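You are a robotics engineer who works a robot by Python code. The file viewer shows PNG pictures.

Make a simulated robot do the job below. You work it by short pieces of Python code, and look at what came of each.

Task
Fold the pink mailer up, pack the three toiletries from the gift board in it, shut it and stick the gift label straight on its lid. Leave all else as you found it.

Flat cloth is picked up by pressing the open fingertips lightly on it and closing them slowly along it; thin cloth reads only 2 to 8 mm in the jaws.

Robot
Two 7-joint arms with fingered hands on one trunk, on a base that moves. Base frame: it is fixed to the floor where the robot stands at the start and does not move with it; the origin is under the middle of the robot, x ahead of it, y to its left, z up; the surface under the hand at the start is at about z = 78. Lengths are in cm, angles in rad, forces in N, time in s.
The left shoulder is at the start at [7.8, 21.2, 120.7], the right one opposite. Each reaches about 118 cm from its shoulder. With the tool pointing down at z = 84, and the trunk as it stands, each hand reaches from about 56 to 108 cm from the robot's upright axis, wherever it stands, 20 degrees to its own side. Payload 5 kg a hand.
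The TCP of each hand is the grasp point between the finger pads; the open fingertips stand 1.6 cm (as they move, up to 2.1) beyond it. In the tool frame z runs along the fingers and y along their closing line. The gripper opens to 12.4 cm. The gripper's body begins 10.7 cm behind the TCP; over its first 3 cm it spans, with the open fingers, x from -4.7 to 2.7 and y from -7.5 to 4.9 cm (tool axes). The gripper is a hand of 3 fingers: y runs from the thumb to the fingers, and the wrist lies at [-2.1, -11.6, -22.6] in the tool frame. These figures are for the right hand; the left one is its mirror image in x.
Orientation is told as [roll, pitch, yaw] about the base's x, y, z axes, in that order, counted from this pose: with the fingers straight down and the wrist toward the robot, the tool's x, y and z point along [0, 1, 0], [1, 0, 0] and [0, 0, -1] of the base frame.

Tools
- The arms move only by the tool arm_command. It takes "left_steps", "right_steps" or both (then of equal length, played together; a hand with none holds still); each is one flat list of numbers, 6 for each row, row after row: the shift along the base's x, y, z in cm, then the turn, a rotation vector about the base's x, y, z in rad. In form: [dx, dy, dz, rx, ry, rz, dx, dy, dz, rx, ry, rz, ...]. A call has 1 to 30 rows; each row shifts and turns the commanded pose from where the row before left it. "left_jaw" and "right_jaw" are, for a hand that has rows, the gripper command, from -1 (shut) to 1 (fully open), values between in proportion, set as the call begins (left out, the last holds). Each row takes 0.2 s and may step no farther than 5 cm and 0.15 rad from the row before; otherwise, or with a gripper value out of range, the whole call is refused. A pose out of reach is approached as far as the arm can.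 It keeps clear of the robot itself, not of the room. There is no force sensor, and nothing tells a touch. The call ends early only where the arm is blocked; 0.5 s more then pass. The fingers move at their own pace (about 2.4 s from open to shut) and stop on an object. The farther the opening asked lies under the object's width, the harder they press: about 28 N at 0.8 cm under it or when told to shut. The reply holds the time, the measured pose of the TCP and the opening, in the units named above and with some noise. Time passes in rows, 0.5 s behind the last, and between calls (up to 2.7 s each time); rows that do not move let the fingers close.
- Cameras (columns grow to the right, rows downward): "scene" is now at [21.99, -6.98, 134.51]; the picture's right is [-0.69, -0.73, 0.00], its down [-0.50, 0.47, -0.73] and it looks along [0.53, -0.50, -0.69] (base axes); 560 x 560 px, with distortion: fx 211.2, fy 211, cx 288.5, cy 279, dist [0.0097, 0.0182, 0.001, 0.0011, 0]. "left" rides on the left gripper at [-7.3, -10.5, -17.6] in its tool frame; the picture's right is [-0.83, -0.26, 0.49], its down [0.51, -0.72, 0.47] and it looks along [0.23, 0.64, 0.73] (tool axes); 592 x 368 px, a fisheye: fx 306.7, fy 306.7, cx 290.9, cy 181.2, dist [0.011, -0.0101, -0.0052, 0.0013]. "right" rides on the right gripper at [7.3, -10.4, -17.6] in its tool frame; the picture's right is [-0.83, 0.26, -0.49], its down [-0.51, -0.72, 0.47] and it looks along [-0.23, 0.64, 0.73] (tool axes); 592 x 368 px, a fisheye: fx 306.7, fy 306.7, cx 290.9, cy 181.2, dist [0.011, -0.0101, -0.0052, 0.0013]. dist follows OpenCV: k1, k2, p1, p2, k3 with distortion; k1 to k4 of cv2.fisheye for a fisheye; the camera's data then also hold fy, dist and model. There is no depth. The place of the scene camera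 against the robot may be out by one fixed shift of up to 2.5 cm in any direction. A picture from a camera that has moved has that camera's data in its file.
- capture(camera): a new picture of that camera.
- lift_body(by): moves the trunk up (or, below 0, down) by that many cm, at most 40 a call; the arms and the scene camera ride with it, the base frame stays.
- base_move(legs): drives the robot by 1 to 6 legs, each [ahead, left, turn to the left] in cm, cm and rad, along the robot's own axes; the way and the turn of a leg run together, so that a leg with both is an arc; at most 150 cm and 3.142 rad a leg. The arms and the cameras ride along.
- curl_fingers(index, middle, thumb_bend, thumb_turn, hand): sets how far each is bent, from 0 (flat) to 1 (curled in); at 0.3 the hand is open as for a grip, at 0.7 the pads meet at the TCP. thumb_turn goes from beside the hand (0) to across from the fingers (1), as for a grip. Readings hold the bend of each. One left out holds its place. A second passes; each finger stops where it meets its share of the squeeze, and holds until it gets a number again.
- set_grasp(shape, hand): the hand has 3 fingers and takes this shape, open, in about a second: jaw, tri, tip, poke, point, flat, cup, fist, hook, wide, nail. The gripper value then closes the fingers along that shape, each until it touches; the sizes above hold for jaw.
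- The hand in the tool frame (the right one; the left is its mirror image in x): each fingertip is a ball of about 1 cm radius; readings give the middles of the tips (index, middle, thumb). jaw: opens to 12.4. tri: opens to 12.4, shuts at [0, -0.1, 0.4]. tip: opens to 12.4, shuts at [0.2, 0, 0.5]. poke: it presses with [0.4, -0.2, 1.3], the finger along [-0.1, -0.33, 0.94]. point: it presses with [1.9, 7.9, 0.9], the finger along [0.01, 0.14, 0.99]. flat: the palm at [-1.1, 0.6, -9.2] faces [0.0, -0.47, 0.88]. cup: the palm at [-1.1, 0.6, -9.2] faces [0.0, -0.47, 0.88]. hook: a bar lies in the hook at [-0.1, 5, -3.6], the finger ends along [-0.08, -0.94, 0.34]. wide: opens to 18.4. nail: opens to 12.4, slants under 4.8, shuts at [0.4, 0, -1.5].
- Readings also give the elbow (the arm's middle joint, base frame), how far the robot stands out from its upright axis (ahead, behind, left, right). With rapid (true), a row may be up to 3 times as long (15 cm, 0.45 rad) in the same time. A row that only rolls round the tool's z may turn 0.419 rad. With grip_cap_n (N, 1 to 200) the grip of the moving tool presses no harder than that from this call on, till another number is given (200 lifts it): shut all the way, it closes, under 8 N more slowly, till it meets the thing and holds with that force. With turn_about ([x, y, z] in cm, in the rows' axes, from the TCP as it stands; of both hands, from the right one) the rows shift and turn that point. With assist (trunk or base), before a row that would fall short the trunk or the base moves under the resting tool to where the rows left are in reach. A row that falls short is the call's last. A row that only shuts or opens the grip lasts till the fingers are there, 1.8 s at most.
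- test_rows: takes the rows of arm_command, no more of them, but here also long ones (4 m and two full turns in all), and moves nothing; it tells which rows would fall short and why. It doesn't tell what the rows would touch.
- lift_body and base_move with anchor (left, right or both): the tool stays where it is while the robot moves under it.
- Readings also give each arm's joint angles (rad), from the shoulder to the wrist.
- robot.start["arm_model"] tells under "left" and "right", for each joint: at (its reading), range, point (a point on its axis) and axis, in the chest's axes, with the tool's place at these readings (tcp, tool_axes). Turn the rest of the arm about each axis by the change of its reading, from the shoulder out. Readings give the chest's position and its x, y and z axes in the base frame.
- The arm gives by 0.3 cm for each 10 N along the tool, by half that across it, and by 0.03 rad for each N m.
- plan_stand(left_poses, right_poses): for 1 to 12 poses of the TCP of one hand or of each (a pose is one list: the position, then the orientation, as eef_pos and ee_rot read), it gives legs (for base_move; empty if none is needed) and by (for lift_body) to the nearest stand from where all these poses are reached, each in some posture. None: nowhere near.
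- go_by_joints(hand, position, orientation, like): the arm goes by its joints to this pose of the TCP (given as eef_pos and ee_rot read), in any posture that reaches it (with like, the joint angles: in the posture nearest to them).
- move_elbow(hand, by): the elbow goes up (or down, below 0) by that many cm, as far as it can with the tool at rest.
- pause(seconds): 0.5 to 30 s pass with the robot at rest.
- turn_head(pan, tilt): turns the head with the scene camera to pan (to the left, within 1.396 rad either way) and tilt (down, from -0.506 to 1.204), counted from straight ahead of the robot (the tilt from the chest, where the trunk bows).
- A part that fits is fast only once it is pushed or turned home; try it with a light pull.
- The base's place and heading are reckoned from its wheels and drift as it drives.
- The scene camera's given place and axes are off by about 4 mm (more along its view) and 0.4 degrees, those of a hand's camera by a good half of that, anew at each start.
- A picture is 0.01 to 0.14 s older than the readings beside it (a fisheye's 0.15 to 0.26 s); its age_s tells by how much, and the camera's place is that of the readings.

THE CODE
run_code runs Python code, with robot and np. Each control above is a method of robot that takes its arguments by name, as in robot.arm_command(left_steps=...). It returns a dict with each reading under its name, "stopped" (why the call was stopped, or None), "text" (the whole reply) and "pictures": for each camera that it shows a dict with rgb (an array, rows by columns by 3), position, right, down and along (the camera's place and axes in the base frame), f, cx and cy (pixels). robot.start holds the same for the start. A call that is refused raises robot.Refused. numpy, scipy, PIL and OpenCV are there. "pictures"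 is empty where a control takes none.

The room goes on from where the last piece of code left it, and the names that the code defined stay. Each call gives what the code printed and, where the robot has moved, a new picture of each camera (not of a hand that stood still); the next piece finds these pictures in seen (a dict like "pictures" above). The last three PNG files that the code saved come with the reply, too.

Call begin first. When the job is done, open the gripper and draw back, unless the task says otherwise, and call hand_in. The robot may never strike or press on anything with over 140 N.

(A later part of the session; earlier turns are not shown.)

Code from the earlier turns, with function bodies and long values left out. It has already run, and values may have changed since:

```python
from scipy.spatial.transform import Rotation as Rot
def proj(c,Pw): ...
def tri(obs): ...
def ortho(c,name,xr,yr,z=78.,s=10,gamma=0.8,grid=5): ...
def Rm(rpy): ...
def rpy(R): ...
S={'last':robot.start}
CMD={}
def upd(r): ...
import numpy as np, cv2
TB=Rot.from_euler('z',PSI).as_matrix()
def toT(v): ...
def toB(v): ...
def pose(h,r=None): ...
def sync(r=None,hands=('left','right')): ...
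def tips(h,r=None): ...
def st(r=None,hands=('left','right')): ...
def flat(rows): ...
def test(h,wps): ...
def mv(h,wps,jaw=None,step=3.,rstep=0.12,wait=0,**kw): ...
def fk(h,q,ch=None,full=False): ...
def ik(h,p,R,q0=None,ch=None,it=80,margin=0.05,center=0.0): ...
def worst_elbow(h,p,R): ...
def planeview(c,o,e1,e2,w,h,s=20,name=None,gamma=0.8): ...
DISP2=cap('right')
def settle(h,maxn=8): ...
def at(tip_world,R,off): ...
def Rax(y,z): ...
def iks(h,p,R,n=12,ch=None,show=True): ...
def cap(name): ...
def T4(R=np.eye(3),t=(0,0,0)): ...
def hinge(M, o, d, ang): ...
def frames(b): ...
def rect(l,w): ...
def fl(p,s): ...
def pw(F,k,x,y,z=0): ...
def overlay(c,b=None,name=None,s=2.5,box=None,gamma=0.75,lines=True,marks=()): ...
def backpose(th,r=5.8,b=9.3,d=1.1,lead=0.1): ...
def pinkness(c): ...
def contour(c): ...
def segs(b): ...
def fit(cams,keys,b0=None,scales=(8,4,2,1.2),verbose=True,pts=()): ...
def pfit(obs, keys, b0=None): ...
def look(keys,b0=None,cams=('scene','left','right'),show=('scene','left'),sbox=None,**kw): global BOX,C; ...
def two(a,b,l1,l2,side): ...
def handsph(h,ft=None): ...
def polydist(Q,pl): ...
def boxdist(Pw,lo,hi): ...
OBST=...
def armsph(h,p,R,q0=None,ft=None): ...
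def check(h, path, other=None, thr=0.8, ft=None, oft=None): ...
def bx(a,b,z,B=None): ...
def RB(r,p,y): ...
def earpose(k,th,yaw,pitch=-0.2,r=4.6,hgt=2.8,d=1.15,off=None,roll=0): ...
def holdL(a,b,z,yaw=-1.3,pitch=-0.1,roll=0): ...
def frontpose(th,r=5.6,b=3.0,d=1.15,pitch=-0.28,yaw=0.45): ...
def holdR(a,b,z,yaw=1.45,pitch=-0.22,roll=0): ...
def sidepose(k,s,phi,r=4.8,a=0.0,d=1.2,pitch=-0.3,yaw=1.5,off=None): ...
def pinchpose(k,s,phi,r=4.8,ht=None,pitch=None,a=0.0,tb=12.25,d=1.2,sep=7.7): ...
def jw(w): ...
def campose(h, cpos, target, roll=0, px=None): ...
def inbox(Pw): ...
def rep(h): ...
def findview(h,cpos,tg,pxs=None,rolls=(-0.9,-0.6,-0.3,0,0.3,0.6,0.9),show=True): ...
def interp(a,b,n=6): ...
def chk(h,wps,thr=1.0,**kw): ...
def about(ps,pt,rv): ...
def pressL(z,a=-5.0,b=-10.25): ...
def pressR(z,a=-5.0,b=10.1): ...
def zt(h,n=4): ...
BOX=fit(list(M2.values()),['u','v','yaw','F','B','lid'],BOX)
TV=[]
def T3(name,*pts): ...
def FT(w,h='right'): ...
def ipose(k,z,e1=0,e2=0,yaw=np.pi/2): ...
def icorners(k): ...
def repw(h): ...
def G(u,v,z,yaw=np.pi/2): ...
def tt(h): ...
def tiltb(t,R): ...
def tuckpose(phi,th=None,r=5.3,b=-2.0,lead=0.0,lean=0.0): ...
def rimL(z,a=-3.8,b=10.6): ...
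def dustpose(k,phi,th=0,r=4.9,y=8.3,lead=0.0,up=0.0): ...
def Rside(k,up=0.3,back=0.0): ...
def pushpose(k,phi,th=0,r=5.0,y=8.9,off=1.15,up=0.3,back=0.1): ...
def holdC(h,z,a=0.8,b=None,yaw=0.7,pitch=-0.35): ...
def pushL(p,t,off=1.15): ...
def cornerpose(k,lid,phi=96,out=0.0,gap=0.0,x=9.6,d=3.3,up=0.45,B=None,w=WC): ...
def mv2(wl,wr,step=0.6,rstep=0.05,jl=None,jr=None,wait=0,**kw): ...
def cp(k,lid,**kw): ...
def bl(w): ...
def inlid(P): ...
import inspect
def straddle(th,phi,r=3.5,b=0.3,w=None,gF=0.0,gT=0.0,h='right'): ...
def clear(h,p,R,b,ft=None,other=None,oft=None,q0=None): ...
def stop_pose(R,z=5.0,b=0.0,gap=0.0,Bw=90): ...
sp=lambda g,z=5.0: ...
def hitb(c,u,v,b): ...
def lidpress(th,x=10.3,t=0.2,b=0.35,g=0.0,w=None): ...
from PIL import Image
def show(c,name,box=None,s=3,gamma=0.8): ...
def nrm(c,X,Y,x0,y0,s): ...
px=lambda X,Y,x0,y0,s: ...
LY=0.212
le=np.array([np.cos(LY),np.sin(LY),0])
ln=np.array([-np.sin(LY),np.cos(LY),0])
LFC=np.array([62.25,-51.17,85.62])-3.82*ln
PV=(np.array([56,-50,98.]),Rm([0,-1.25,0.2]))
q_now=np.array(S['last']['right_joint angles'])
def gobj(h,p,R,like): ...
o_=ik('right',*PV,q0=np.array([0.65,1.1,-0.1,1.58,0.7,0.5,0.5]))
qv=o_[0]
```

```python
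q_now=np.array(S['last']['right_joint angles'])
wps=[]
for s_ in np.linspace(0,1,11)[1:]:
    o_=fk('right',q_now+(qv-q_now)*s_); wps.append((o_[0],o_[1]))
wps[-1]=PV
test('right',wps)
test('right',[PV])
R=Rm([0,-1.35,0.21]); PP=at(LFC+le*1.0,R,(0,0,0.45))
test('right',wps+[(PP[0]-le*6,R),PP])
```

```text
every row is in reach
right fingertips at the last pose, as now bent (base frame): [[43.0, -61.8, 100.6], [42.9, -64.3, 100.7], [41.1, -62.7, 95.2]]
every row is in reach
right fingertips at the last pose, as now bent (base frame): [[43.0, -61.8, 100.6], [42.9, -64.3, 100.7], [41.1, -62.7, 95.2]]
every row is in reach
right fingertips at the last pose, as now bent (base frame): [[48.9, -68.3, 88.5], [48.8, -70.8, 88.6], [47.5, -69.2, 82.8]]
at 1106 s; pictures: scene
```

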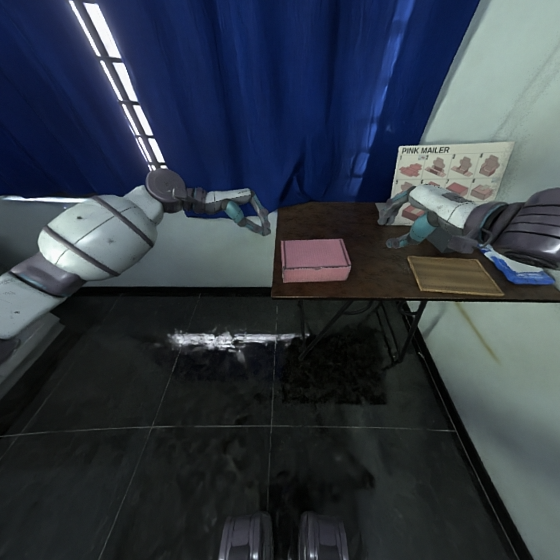

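```python
for i in range(0,10,2):
    r_=mv('right',wps[i:i+2],step=2.0,rstep=0.06)
    print(np.round(pose('right')[0],1),S['last']['right_joint angles'],np.round(toT(S['last']['right_elbow'])))
    if r_['stopped'] or toT(S['last']['right_elbow'])[1]<-61: break
_=upd(robot.pause(seconds=0.8))
LV=[cap('right')]
show(LV[0],'a.png',s=2.5)
```

```text
[ 52.3 -15.7 102.2] [1.356, 1.374, -0.953, 2.189, 0.538, -0.454, 1.122] [ -2. -55. 114.]
[ 56.4 -20.2 101.8] [1.192, 1.358, -0.829, 2.033, 0.333, -0.192, 1.23] [ -2. -56. 112.]
[ 59.1 -27.5 101.5] [0.78, 1.255, -0.37, 1.881, 0.126, 0.014, 1.279] [ -5. -54. 106.]
[ 59.1 -37.7  99.8] [0.531, 1.08, -0.023, 1.73, 0.035, 0.204, 1.162] [ -8. -52.  98.]
[ 56.1 -50.1  97.9] [0.428, 0.902, 0.246, 1.567, -0.08, 0.415, 1.054] [-11. -48.  91.]
at 1118 s; pictures: scene, right, a.png
```

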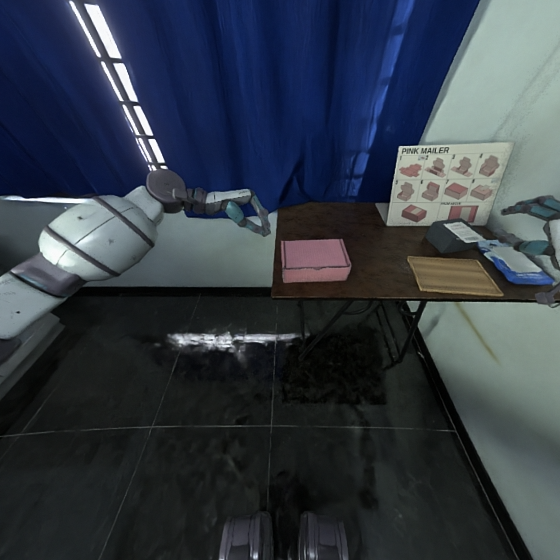

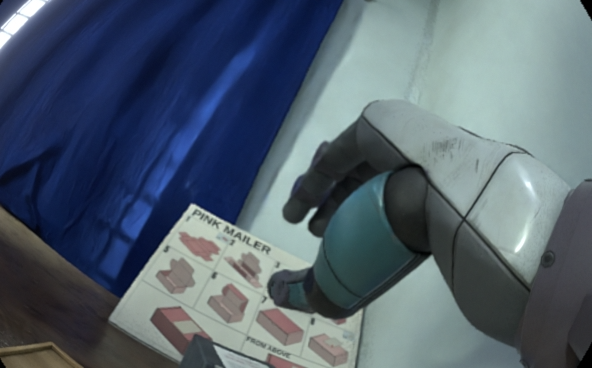

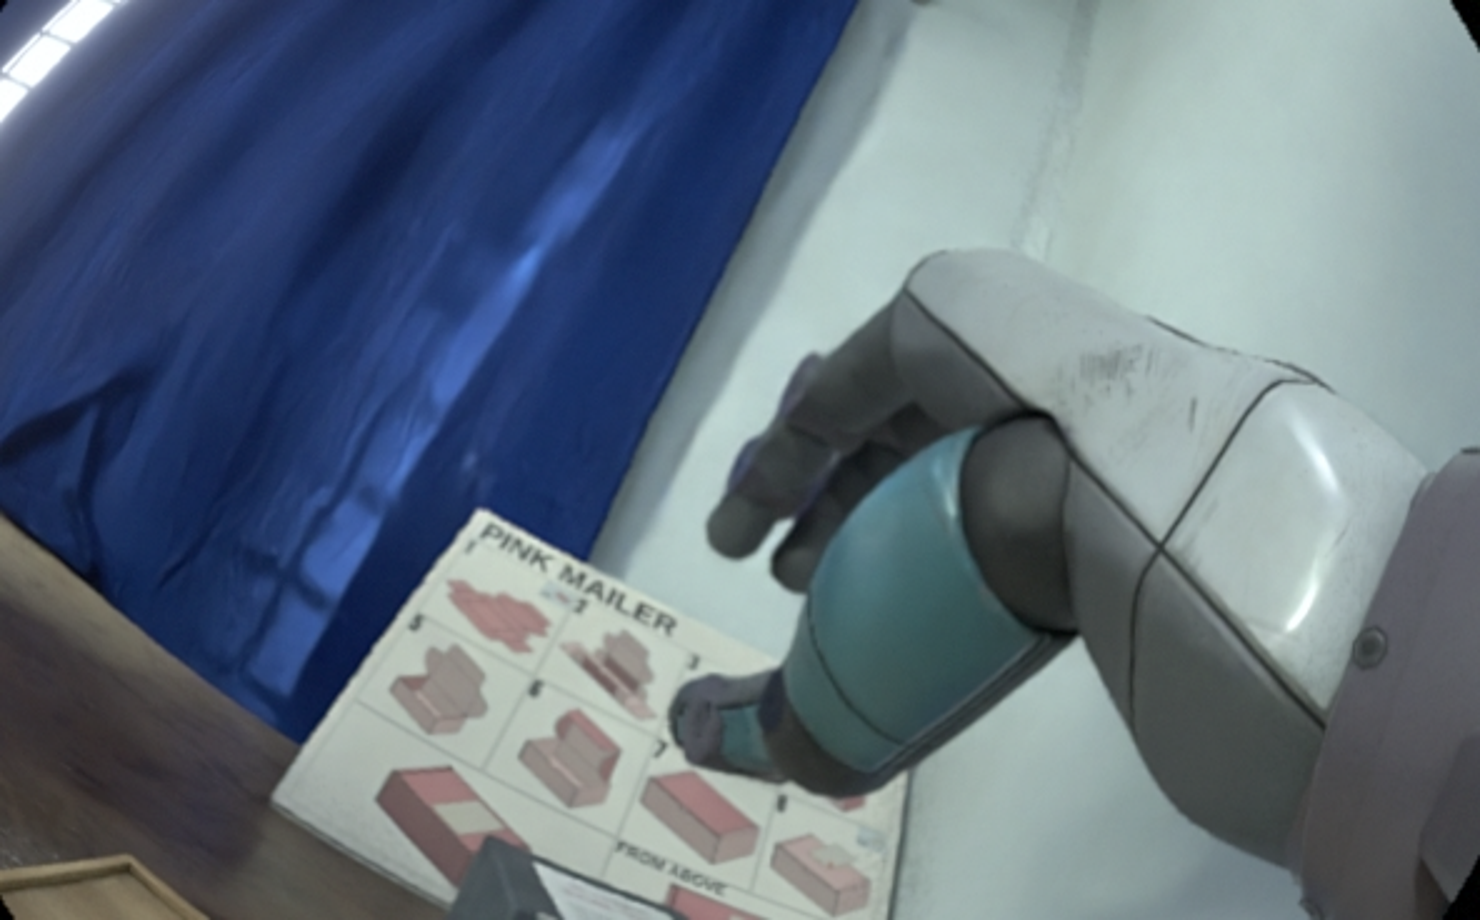

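```python
OBST['wipes']=([48,-76,78],[68,-60.5,82])
OBST['disp']=([65.3,-61,78],[79,-46,85.5]); OBST.pop('label',None)
for pt_ in (-1.45,-1.35,-1.25):
    R=Rm([0,pt_,0.21]); PP=at(LFC+le*1.0,R,(0,0,0.45))
    D,q_,e_=clear('right',*PP,BOX,ft=FT(3,'right'),q0=np.array(S['last']['right_joint angles']))
    print(pt_,np.round(q_,2),[(k,round(v,1)) for k,v in sorted(D.items(),key=lambda t:t[1])[:9]])
```

```text
-1.45 [ 0.86  0.68  0.09  0.87 -0.13  0.97  0.88] [(('wrist', 'wipes'), np.float64(-2.5)), (('wrist', 'table'), np.float64(-2.3)), (('palm', 'wipes'), np.float64(-1.3)), (('wrist', 'board'), np.float64(-0.8)), (('cam', 'table'), np.float64(-0.2)), (('cam', 'board'), np.float64(-0.1)), (('thbtip', 'disp'), np.float64(0.7)), (('midtip', 'disp'), np.float64(1.7)), (('palm', 'board'), np.float64(1.8))]
-1.35 [ 0.82  0.74  0.05  0.96 -0.14  0.84  0.92] [(('wrist', 'wipes'), np.float64(-1.7)), (('wrist', 'table'), np.float64(-0.3)), (('wrist', 'board'), np.float64(0.1)), (('palm', 'wipes'), np.float64(0.3)), (('cam', 'board'), np.float64(0.4)), (('cam', 'table'), np.float64(0.8)), (('thbtip', 'disp'), np.float64(0.9)), (('midtip', 'disp'), np.float64(1.6)), (('idxtip', 'disp'), np.float64(1.7))]
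-1.25 [ 0.78  0.8  -0.    1.04 -0.14  0.73  0.97] [(('wrist', 'wipes'), np.float64(-0.0)), (('thbtip', 'disp'), np.float64(1.1)), (('wrist', 'table'), np.float64(1.3)), (('midtip', 'disp'), np.float64(1.5)), (('idxtip', 'disp'), np.float64(1.6)), (('wrist', 'board'), np.float64(1.6)), (('cam', 'board'), np.float64(1.6)), (('palm', 'wipes'), np.float64(2.0)), (('cam', 'table'), np.float64(2.4))]
at 1118 s; pictures: none, as the robot has not moved
```

```python
def Rlab(tilt,dy,ly=LY): return Rax([0,0,1],ly)@Rax([0,1,0],tilt)@Rax([0,0,1],dy)@Rm([0,-np.pi/2,0])
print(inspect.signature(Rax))
try: print(np.round(rpy(Rlab(0.35,0)),3))
except Exception as e: print(e)
_=upd(robot.turn_head(pan=-0.6,tilt=0.8))
_=upd(robot.pause(seconds=0.5))
SC=cap('scene')
ortho(SC,'a.png',(35,85),(-80,-28),z=79.5,s=18)
ortho(DISP2,'b.png',(35,85),(-80,-28),z=79.5,s=18)
```

```text
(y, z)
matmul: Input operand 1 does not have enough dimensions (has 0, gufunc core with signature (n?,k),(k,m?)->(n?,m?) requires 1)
at 1122 s; pictures: scene, a.png, b.png
```

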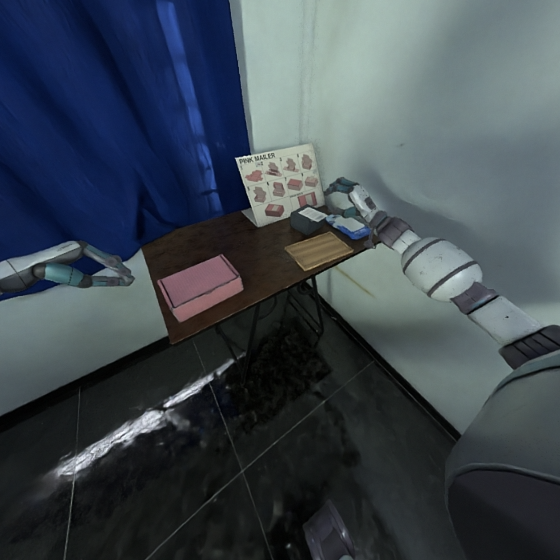

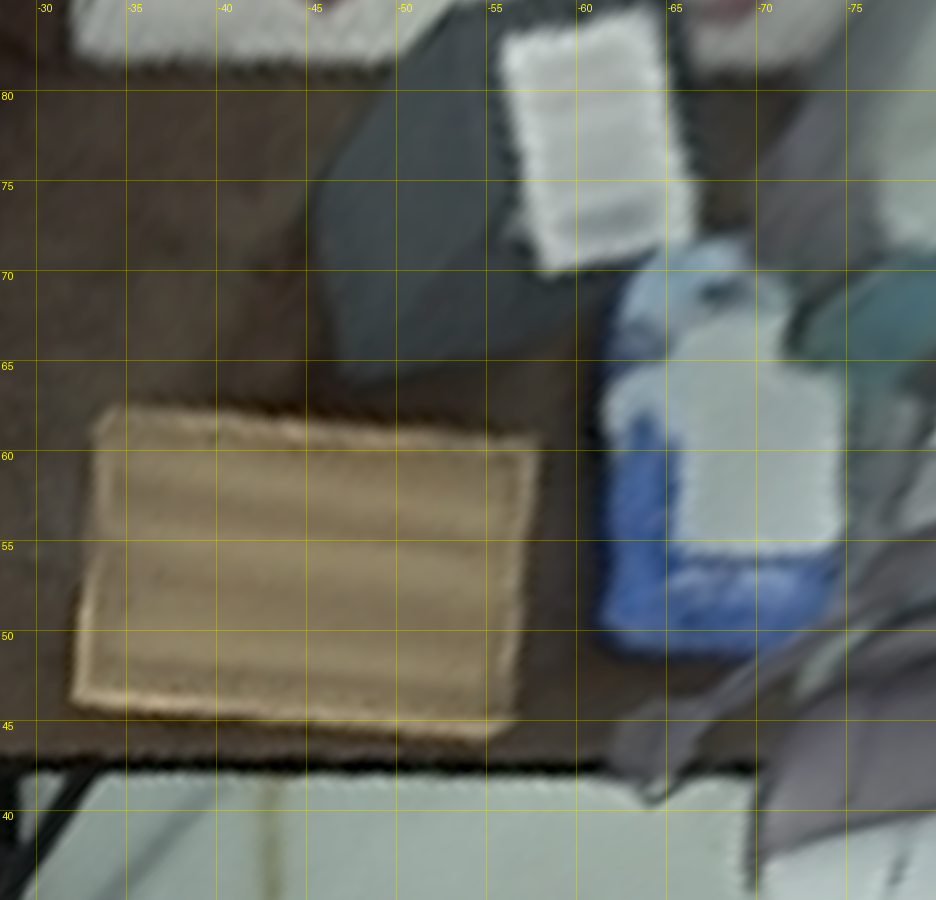

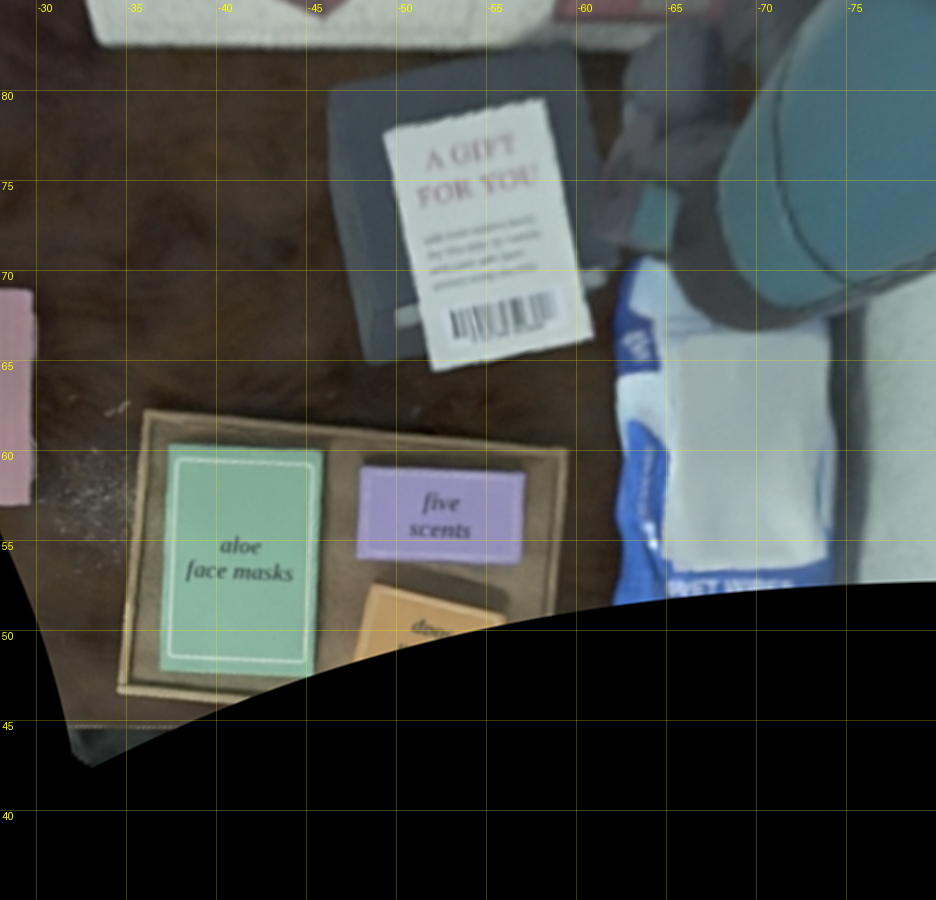

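```python
rz=lambda a_:Rot.from_rotvec([0,0,a_]).as_matrix(); ry=lambda a_:Rot.from_rotvec([0,a_,0]).as_matrix()
RH=np.array([[0,1,0],[0,0,1],[1,0,0.]]).T   # tool x=+v, y=up, z=+u
def Rlab(tilt,dy,ly=LY): return rz(ly)@ry(tilt)@rz(dy)@RH
print(np.round(rpy(Rlab(0.35,0)),3),np.linalg.det(RH))
OBST['wipes']=([49.5,-76,78],[70,-61.7,81.5])
for tl,dy in [(0.26,0),(0.33,0),(0.4,0),(0.26,-0.2),(0.33,-0.2),(0.4,-0.2)]:
    R=Rlab(tl,dy); PP=at(LFC+le*1.0,R,(0,0,0.45))
    D,q_,e_=clear('right',*PP,BOX,ft=FT(3,'right'),q0=np.array(S['last']['right_joint angles']))
    print(tl,dy,np.round(q_,2),[(k[0]+'/'+k[1],float(round(v,1))) for k,v in sorted(D.items(),key=lambda t:t[1])[:9]])
```

```text
[-0.    -1.221  0.212] 1.0
0.26 0 [ 0.8   0.76  0.03  0.99 -0.14  0.8   0.94] [('wrist/table', 0.2), ('wrist/wipes', 0.5), ('cam/board', 0.8), ('wrist/board', 0.8), ('thbtip/disp', 1.0), ('cam/table', 1.3), ('midtip/disp', 1.5), ('idxtip/disp', 1.7), ('palm/wipes', 2.0)]
0.33 0 [ 0.78  0.81 -0.01  1.04 -0.14  0.72  0.98] [('thbtip/disp', 1.2), ('wrist/wipes', 1.4), ('wrist/table', 1.4), ('midtip/disp', 1.5), ('idxtip/disp', 1.6), ('wrist/board', 1.8), ('cam/board', 1.8), ('thb/disp', 2.4), ('mid/disp', 2.5)]
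0.4 0 [ 0.76  0.85 -0.05  1.09 -0.14  0.65  1.02] [('thbtip/disp', 1.3), ('midtip/disp', 1.4), ('idxtip/disp', 1.5), ('mid/disp', 2.4), ('idx/disp', 2.4), ('wrist/wipes', 2.4), ('thb/disp', 2.6), ('wrist/table', 2.8), ('wrist/board', 2.9)]
0.26 -0.2 [ 0.72  0.65  0.18  1.15 -0.18  0.6   0.78] [('cam/board', -0.4), ('wrist/board', 0.1), ('cam/table', 0.2), ('thbtip/disp', 1.0), ('wrist/table', 1.0), ('idxtip/disp', 1.6), ('midtip/disp', 1.7), ('thb/disp', 2.3), ('idx/disp', 2.5)]
0.33 -0.2 [ 0.7   0.7   0.14  1.2  -0.18  0.51  0.82] [('cam/board', 0.6), ('thbtip/disp', 1.2), ('cam/table', 1.4), ('idxtip/disp', 1.5), ('wrist/board', 1.6), ('midtip/disp', 1.6), ('wrist/table', 2.2), ('idx/disp', 2.4), ('thb/disp', 2.4)]
0.4 -0.2 [ 0.68  0.75  0.1   1.24 -0.19  0.44  0.86] [('thbtip/disp', 1.3), ('idxtip/disp', 1.4), ('midtip/disp', 1.5), ('cam/board', 1.8), ('idx/disp', 2.3), ('thb/disp', 2.6), ('mid/disp', 2.6), ('cam/table', 2.7), ('wrist/board', 2.7)]
at 1122 s; pictures: none, as the robot has not moved
```

```python
RPK=Rlab(0.38,0); PP=at(LFC+le*1.0,RPK,(0,0,0.45))
w1_=(PP[0]-le*6+np.array([0,0,5]),RPK)
chk('right',[w1_],thr=2.5,ft=FT(3.6))
_=mv('right',[w1_],step=1.5,rstep=0.06,wait=3)
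LV.append(cap('right'))
w2_=(PP[0]-le*4+np.array([0,0,1.0]),RPK)
chk('right',[w2_],thr=2.5,ft=FT(3.6))
_=mv('right',[w2_],step=1.0,rstep=0.06,wait=3)
LV.append(cap('right')); st()
LC=[LFC+3.82*ln,LFC-3.82*ln,LFC-3.82*ln+11.4*le+[0,0,0.1],LFC+3.82*ln+11.4*le+[0,0,0.1]]
from PIL import ImageDraw
def showm(c,name,box,s,pts=(),gamma=0.7,poly=False):
    im=Image.fromarray((255*(c['rgb']/255.)**gamma).astype(np.uint8)).crop(box)
    im=im.resize((int(im.width*s),int(im.height*s)),Image.BICUBIC); d=ImageDraw.Draw(im); Q=[]
    for P in pts:
        u_,v_=proj(c,P); X=(u_-box[0]+0.5)*s; Y=(v_-box[1]+0.5)*s; Q.append((X,Y)); d.ellipse([X-3,Y-3,X+3,Y+3],outline=(255,0,0))
    if poly: d.line(Q+Q[:1],fill=(0,255,0))
    im.save(name)
showm(LV[1],'a.png',(150,200,400,368),5,LC); showm(LV[2],'b.png',(150,150,400,368),5,LC)
```

```text
clear:  | q [ 0.55  0.92  0.12  1.29 -0.1   0.59  1.07]
  clear:  | q [ 0.64  0.87  0.05  1.18 -0.12  0.65  1.03]
left p [55.19 17.28 95.96] rpy [-0.703 -0.296 -0.754] w 0.0 err [-0.25 -0.29 -0.14] [0.001 0.005 0.   ] 
   q [1.395, 0.745, -0.826, 1.63, 1.904, -0.956, -0.148] el [18. 63. 99.] bend [0.71, 0.71, 0.7, 1.0] 
   tips [[54.77, 16.2, 96.29], [56.54, 17.3, 94.73], [55.34, 17.41, 95.61]]
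right p [ 59.86 -55.58  86.98] rpy [-0.007 -1.19   0.22 ] w 3.64 err [0.15 0.05 0.19] [-0.003  0.     0.002] 
   q [0.635, 0.876, 0.052, 1.187, -0.117, 0.642, 1.025] el [ -5. -46.  91.] bend [0.58, 0.58, 0.59, 1.0] 
   tips [[61.1, -54.38, 89.49], [61.74, -56.82, 89.51], [59.19, -55.78, 84.06]]
at 1128 s; pictures: scene, right, a.png, b.png
```

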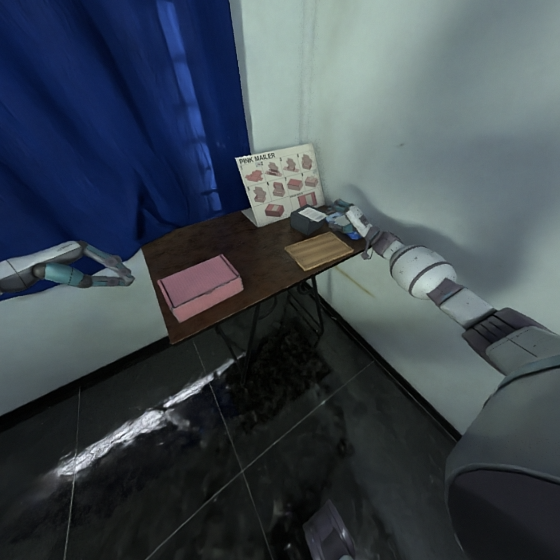

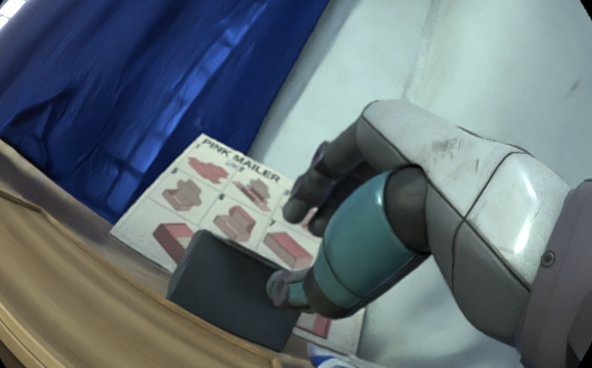

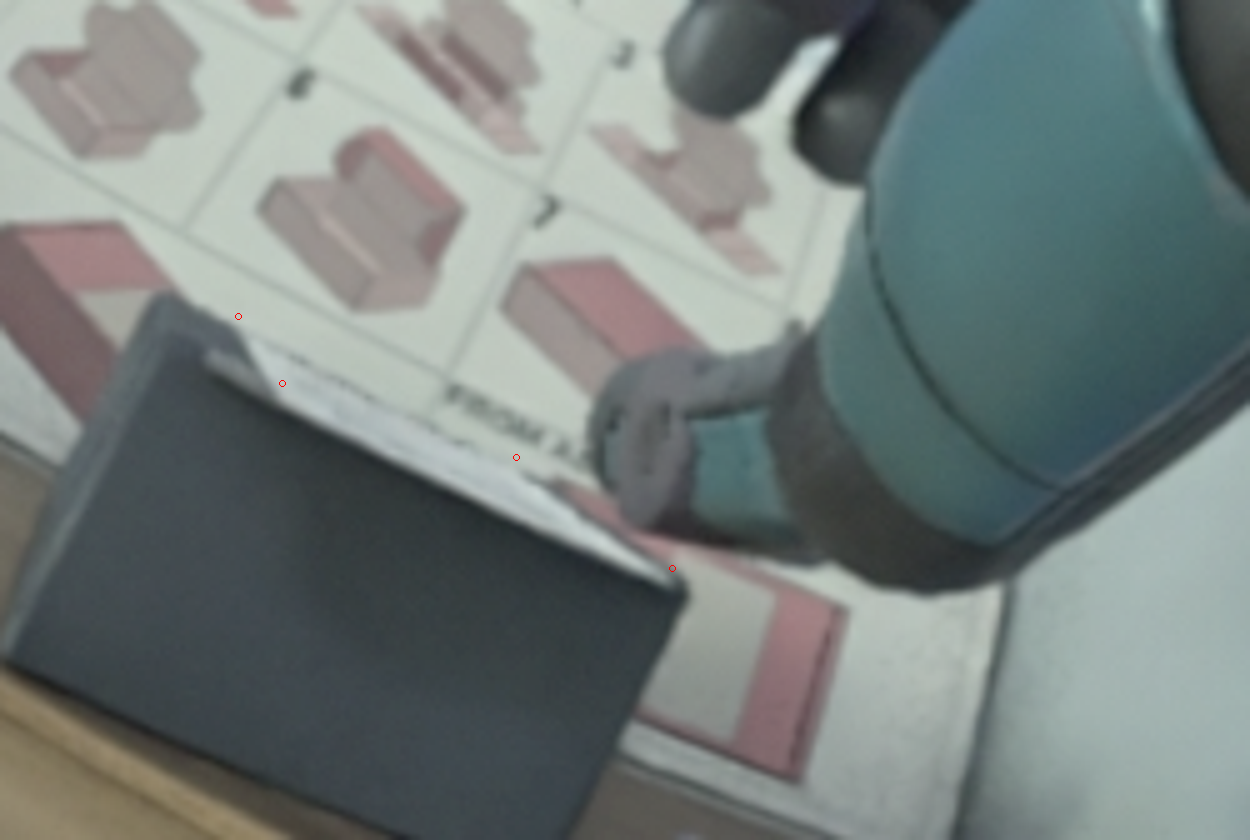

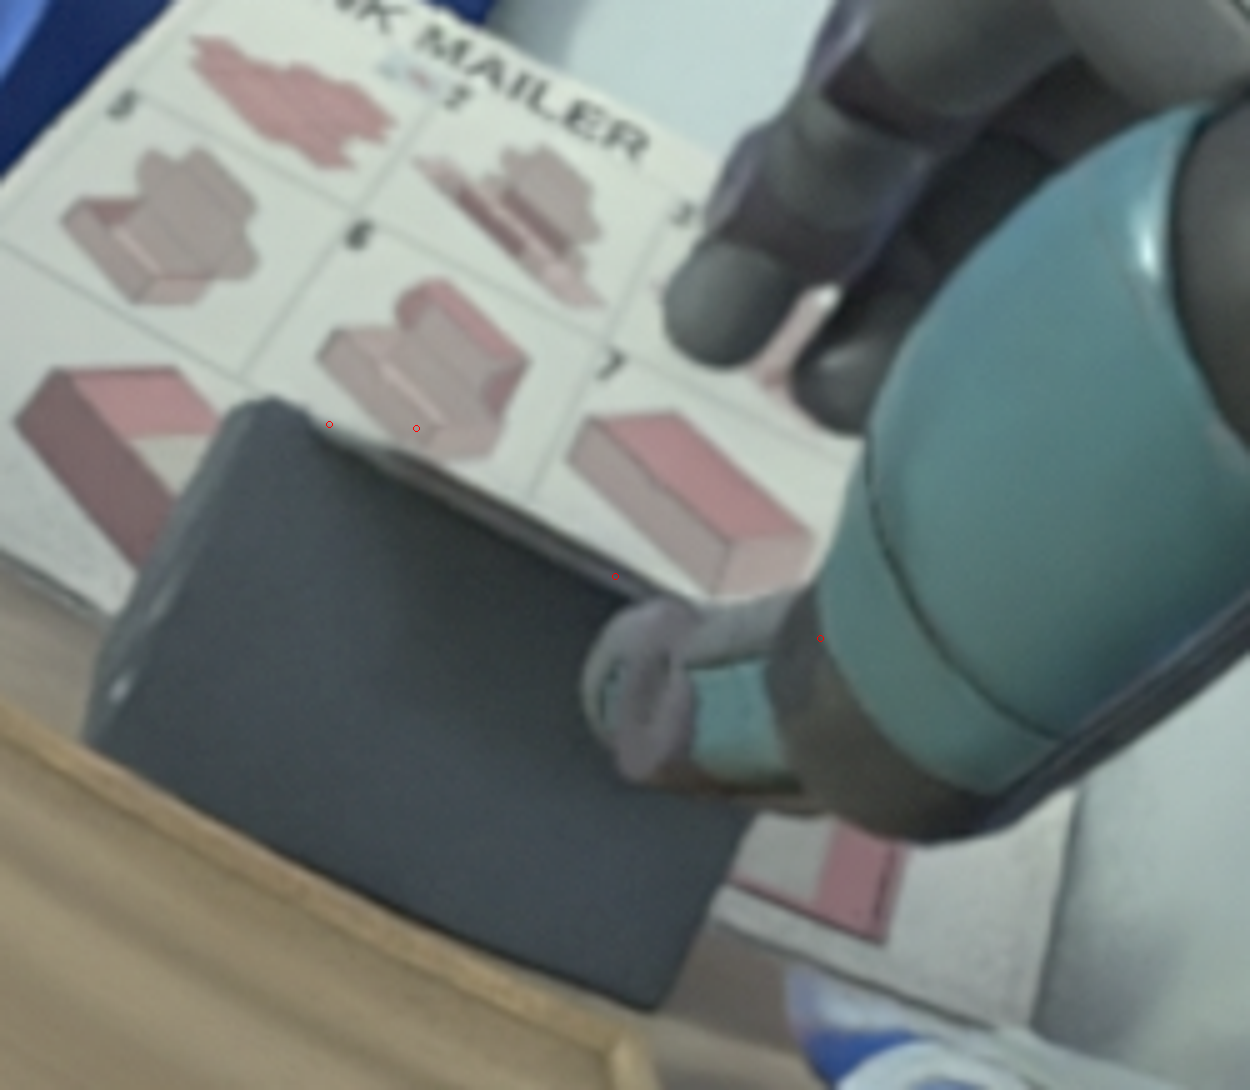

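```python
obs={'BL':[(DISP2,*px(310,236,150,135,7)),(TV[0],*px(533,178,195,80,7)),(LV[1],*px(238,335,150,200,5))],
'FL':[(DISP2,*px(272,848,150,135,7)),(TV[0],*px(396,631,195,80,7)),(LV[1],*px(280,402,150,200,5))],
'FR':[(DISP2,*px(718,890,150,135,7)),(LV[1],*px(672,588,150,200,5))],
'barL':[(DISP2,*px(207,698,150,135,7)),(TV[0],*px(358,470,195,80,7)),(LV[1],*px(205,364,150,200,5))]}
for k,o_ in obs.items():
    P_,e_=tri(o_); print(k,np.round(P_,2),np.round(e_,1).tolist(),'along',round((P_-LFC)@le,2),'side',round((P_-LFC)@ln,2))
showm(LV[2],'a.png',(190,170,350,330),7,list(tips('right'))+LC,gamma=0.5)
```

```text
BL [ 73.75 -48.91  85.38] [[0.6, -0.5], [-1.0, 0.7], [0.2, -0.7]] along 11.72 side 3.61
FL [ 62.41 -51.24  85.36] [[0.4, -0.5], [-0.7, 0.7], [-0.0, -0.7]] along 0.14 side 3.71
FR [ 63.99 -58.85  85.29] [[-0.2, -0.1], [0.3, 0.0]] along 0.08 side -4.05
barL [ 64.62 -49.57  85.11] [[0.1, -0.6], [-0.2, 1.0], [-0.3, -0.6]] along 2.66 side 4.89
at 1128 s; pictures: a.png
```

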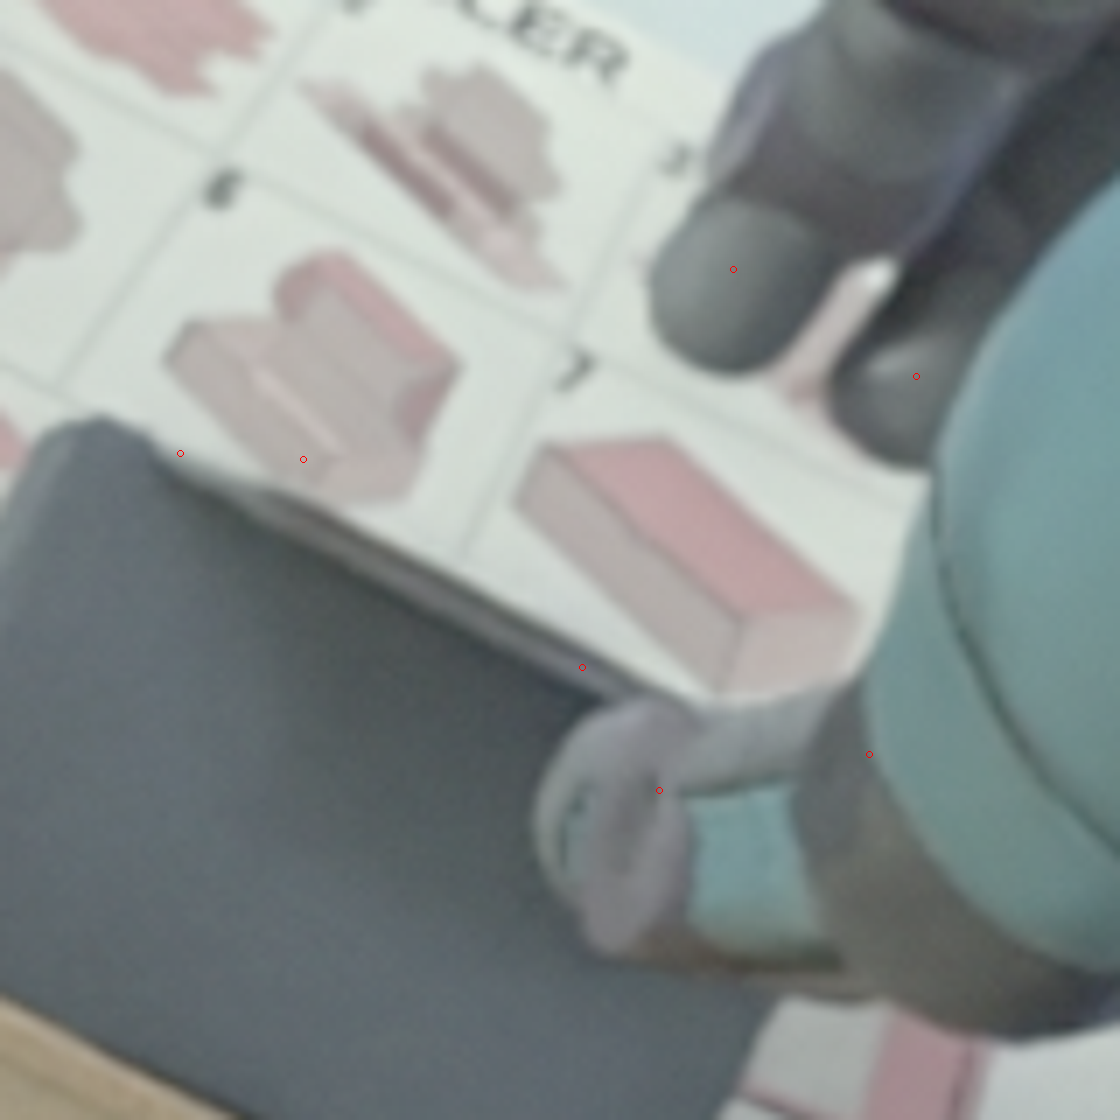

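```python
LY=0.207; le=np.array([np.cos(LY),np.sin(LY),0]); ln=np.array([-np.sin(LY),np.cos(LY),0])
LFC=np.array([63.2,-55.05,85.5])
LC=[LFC+3.87*ln,LFC-3.87*ln,LFC-3.87*ln+11.6*le,LFC+3.87*ln+11.6*le]
RPK=Rlab(0.38,0,LY); PP=at(LFC+le*1.15+np.array([0,0,0.22])+ln*0.1,RPK,(0,0,0.45))
PP=(PP[0]-np.array([0.1,0,0.1]),PP[1])
_=mv('right',[(PP[0]-le*3.0,RPK)],step=0.6,jaw=jw(2.4),wait=3,grip_cap_n=15)
_=mv('right',[PP],step=0.4,wait=3)
print(np.round(tips('right'),2), [(round((t_-LFC)@le,2),round((t_-LFC)@ln,2),round(t_[2]-LFC[2],2)) for t_ in tips('right')])
LV.append(cap('right'))
showm(LV[-1],'a.png',(190,170,350,330),7,list(tips('right'))+LC,gamma=0.5)
c_=cap('left'); u_,v_=proj(c_,LFC); showm(c_,'b.png',(int(u_)-50,int(v_)-40,int(u_)+70,int(v_)+40),9,gamma=0.8)
```

```text
[[ 64.84 -53.65  87.59]
 [ 65.51 -56.16  87.67]
 [ 63.37 -54.93  83.49]] [(np.float64(1.89), np.float64(1.03), np.float64(2.09)), (np.float64(2.03), np.float64(-1.56), np.float64(2.17)), (np.float64(0.19), np.float64(0.08), np.float64(-2.01))]
at 1135 s; pictures: scene, right, a.png, b.png
```

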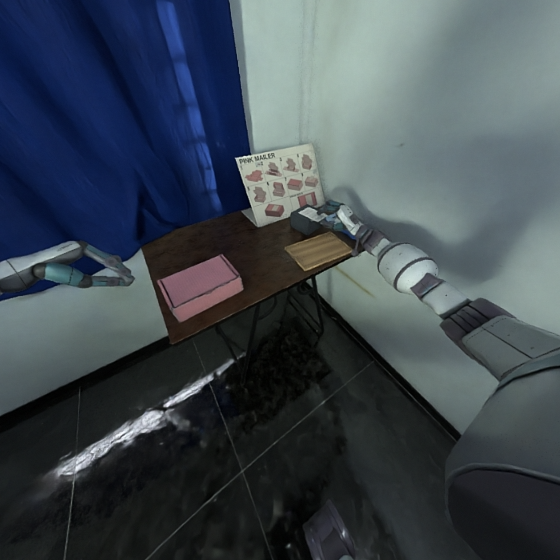

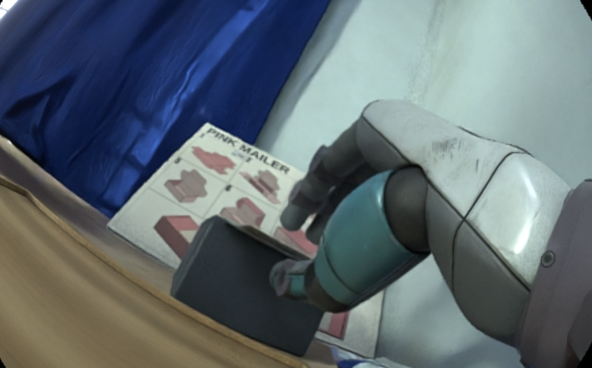

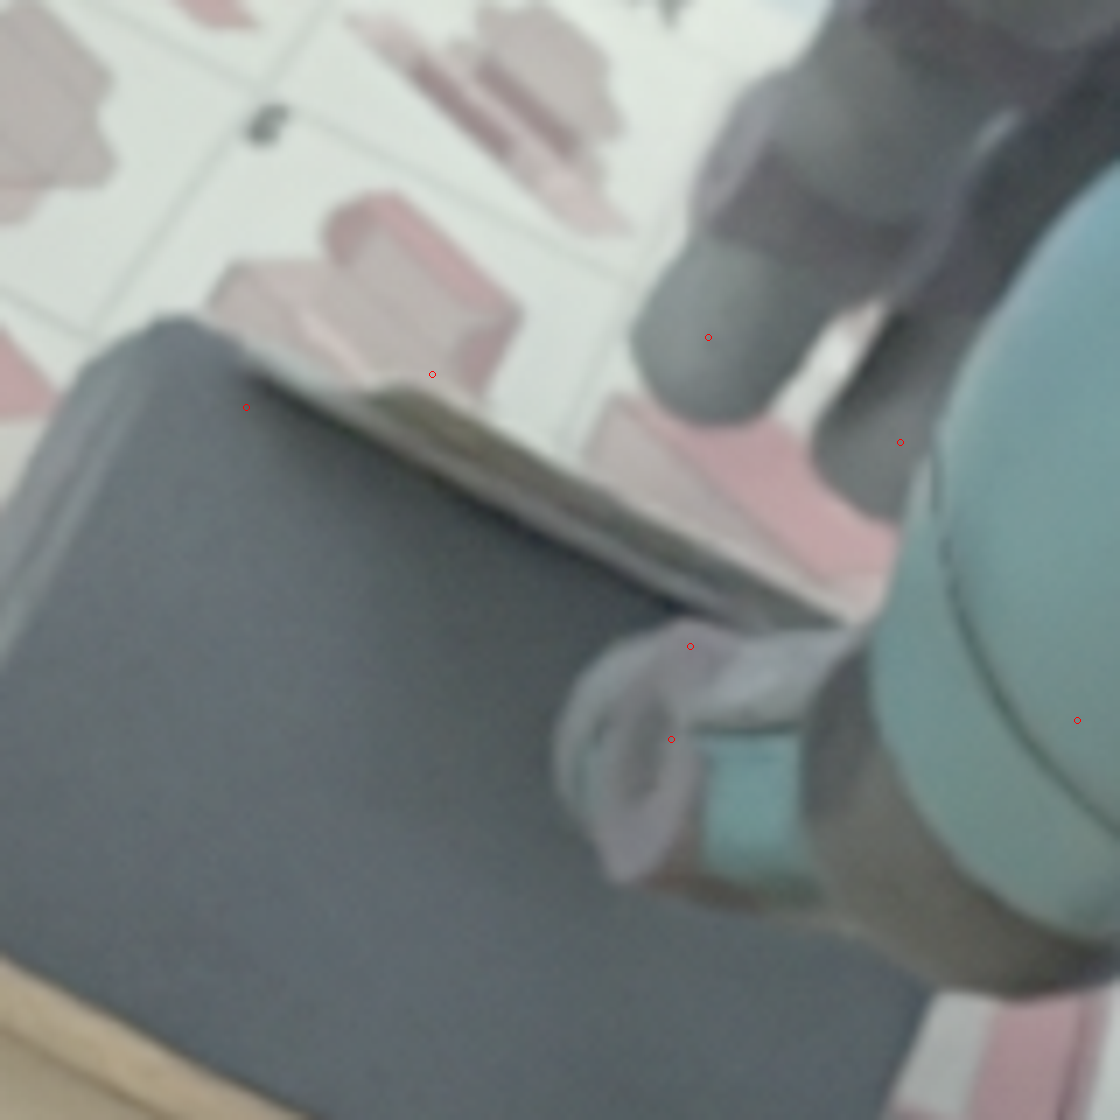

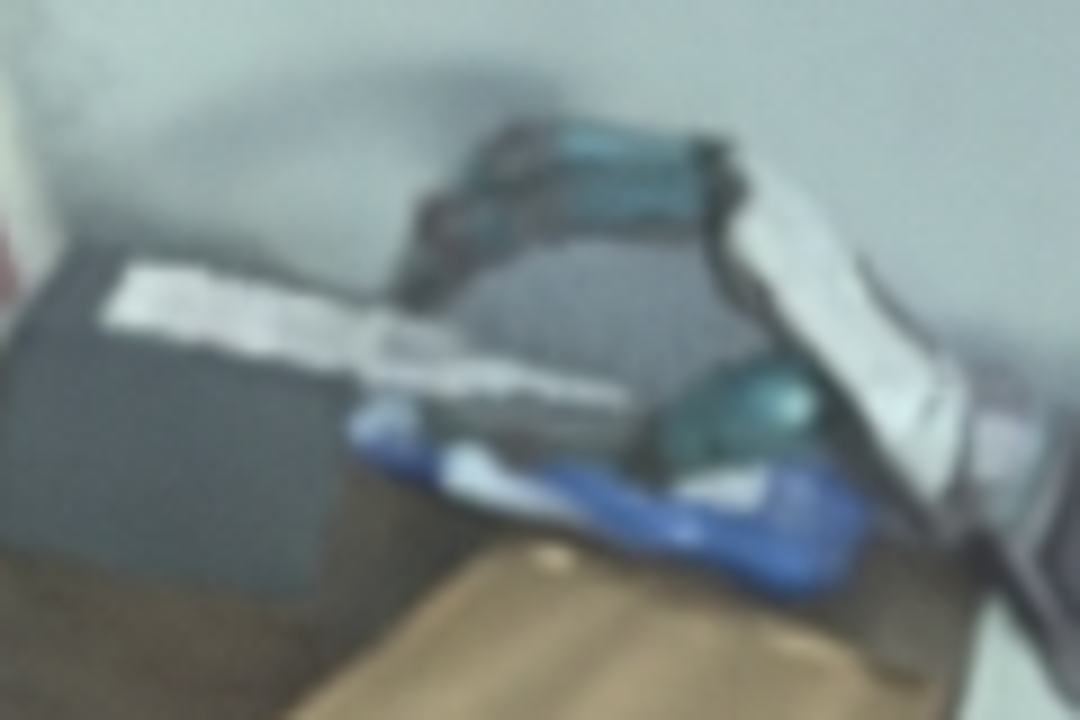

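```python
PP=(PP[0]+le*0.12+np.array([0,0,0.15]),PP[1])
_=mv('right',[PP],step=0.4,wait=1)
_=mv('right',[PP],jaw=-1,wait=6,grip_cap_n=15)
def repl(): print(S['last']['right_gripper_width'],[(float(round((t_-LFC)@le,2)),float(round((t_-LFC)@ln,2)),float(round(t_[2]-LFC[2],2))) for t_ in tips('right')],np.round(pose('right')[0]-CMD['right'][0],2),np.round(Rot.from_matrix(pose('right')[1]@CMD['right'][1].T).as_rotvec(),3),S['last']['right_fingertips'])
repl()
def lookl():
    LV.append(cap('right'))
    showm(LV[-1],'a.png',(150,150,370,350),5.5,LC,gamma=0.5)
    c_=cap('left'); u_,v_=proj(c_,LFC); showm(c_,'b.png',(int(u_)-50,int(v_)-45,int(u_)+70,int(v_)+35),9,gamma=0.8)
    c_=cap('scene'); u_,v_=proj(c_,LFC); showm(c_,'c.png',(int(u_)-45,int(v_)-40,int(u_)+55,int(v_)+35),9,gamma=0.8)
lookl()
```

```text
0.01 [(1.32, 1.03, 1.1), (1.26, -1.44, 1.16), (0.71, 0.11, -0.4)] [-0.   -0.02  0.19] [-0.    -0.003  0.005] [[0.93, 0.65, 0.36], [-1.54, 0.68, 0.27], [0.01, -0.97, 0.35]]
at 1142 s; pictures: scene, right, a.png, b.png, c.png
```

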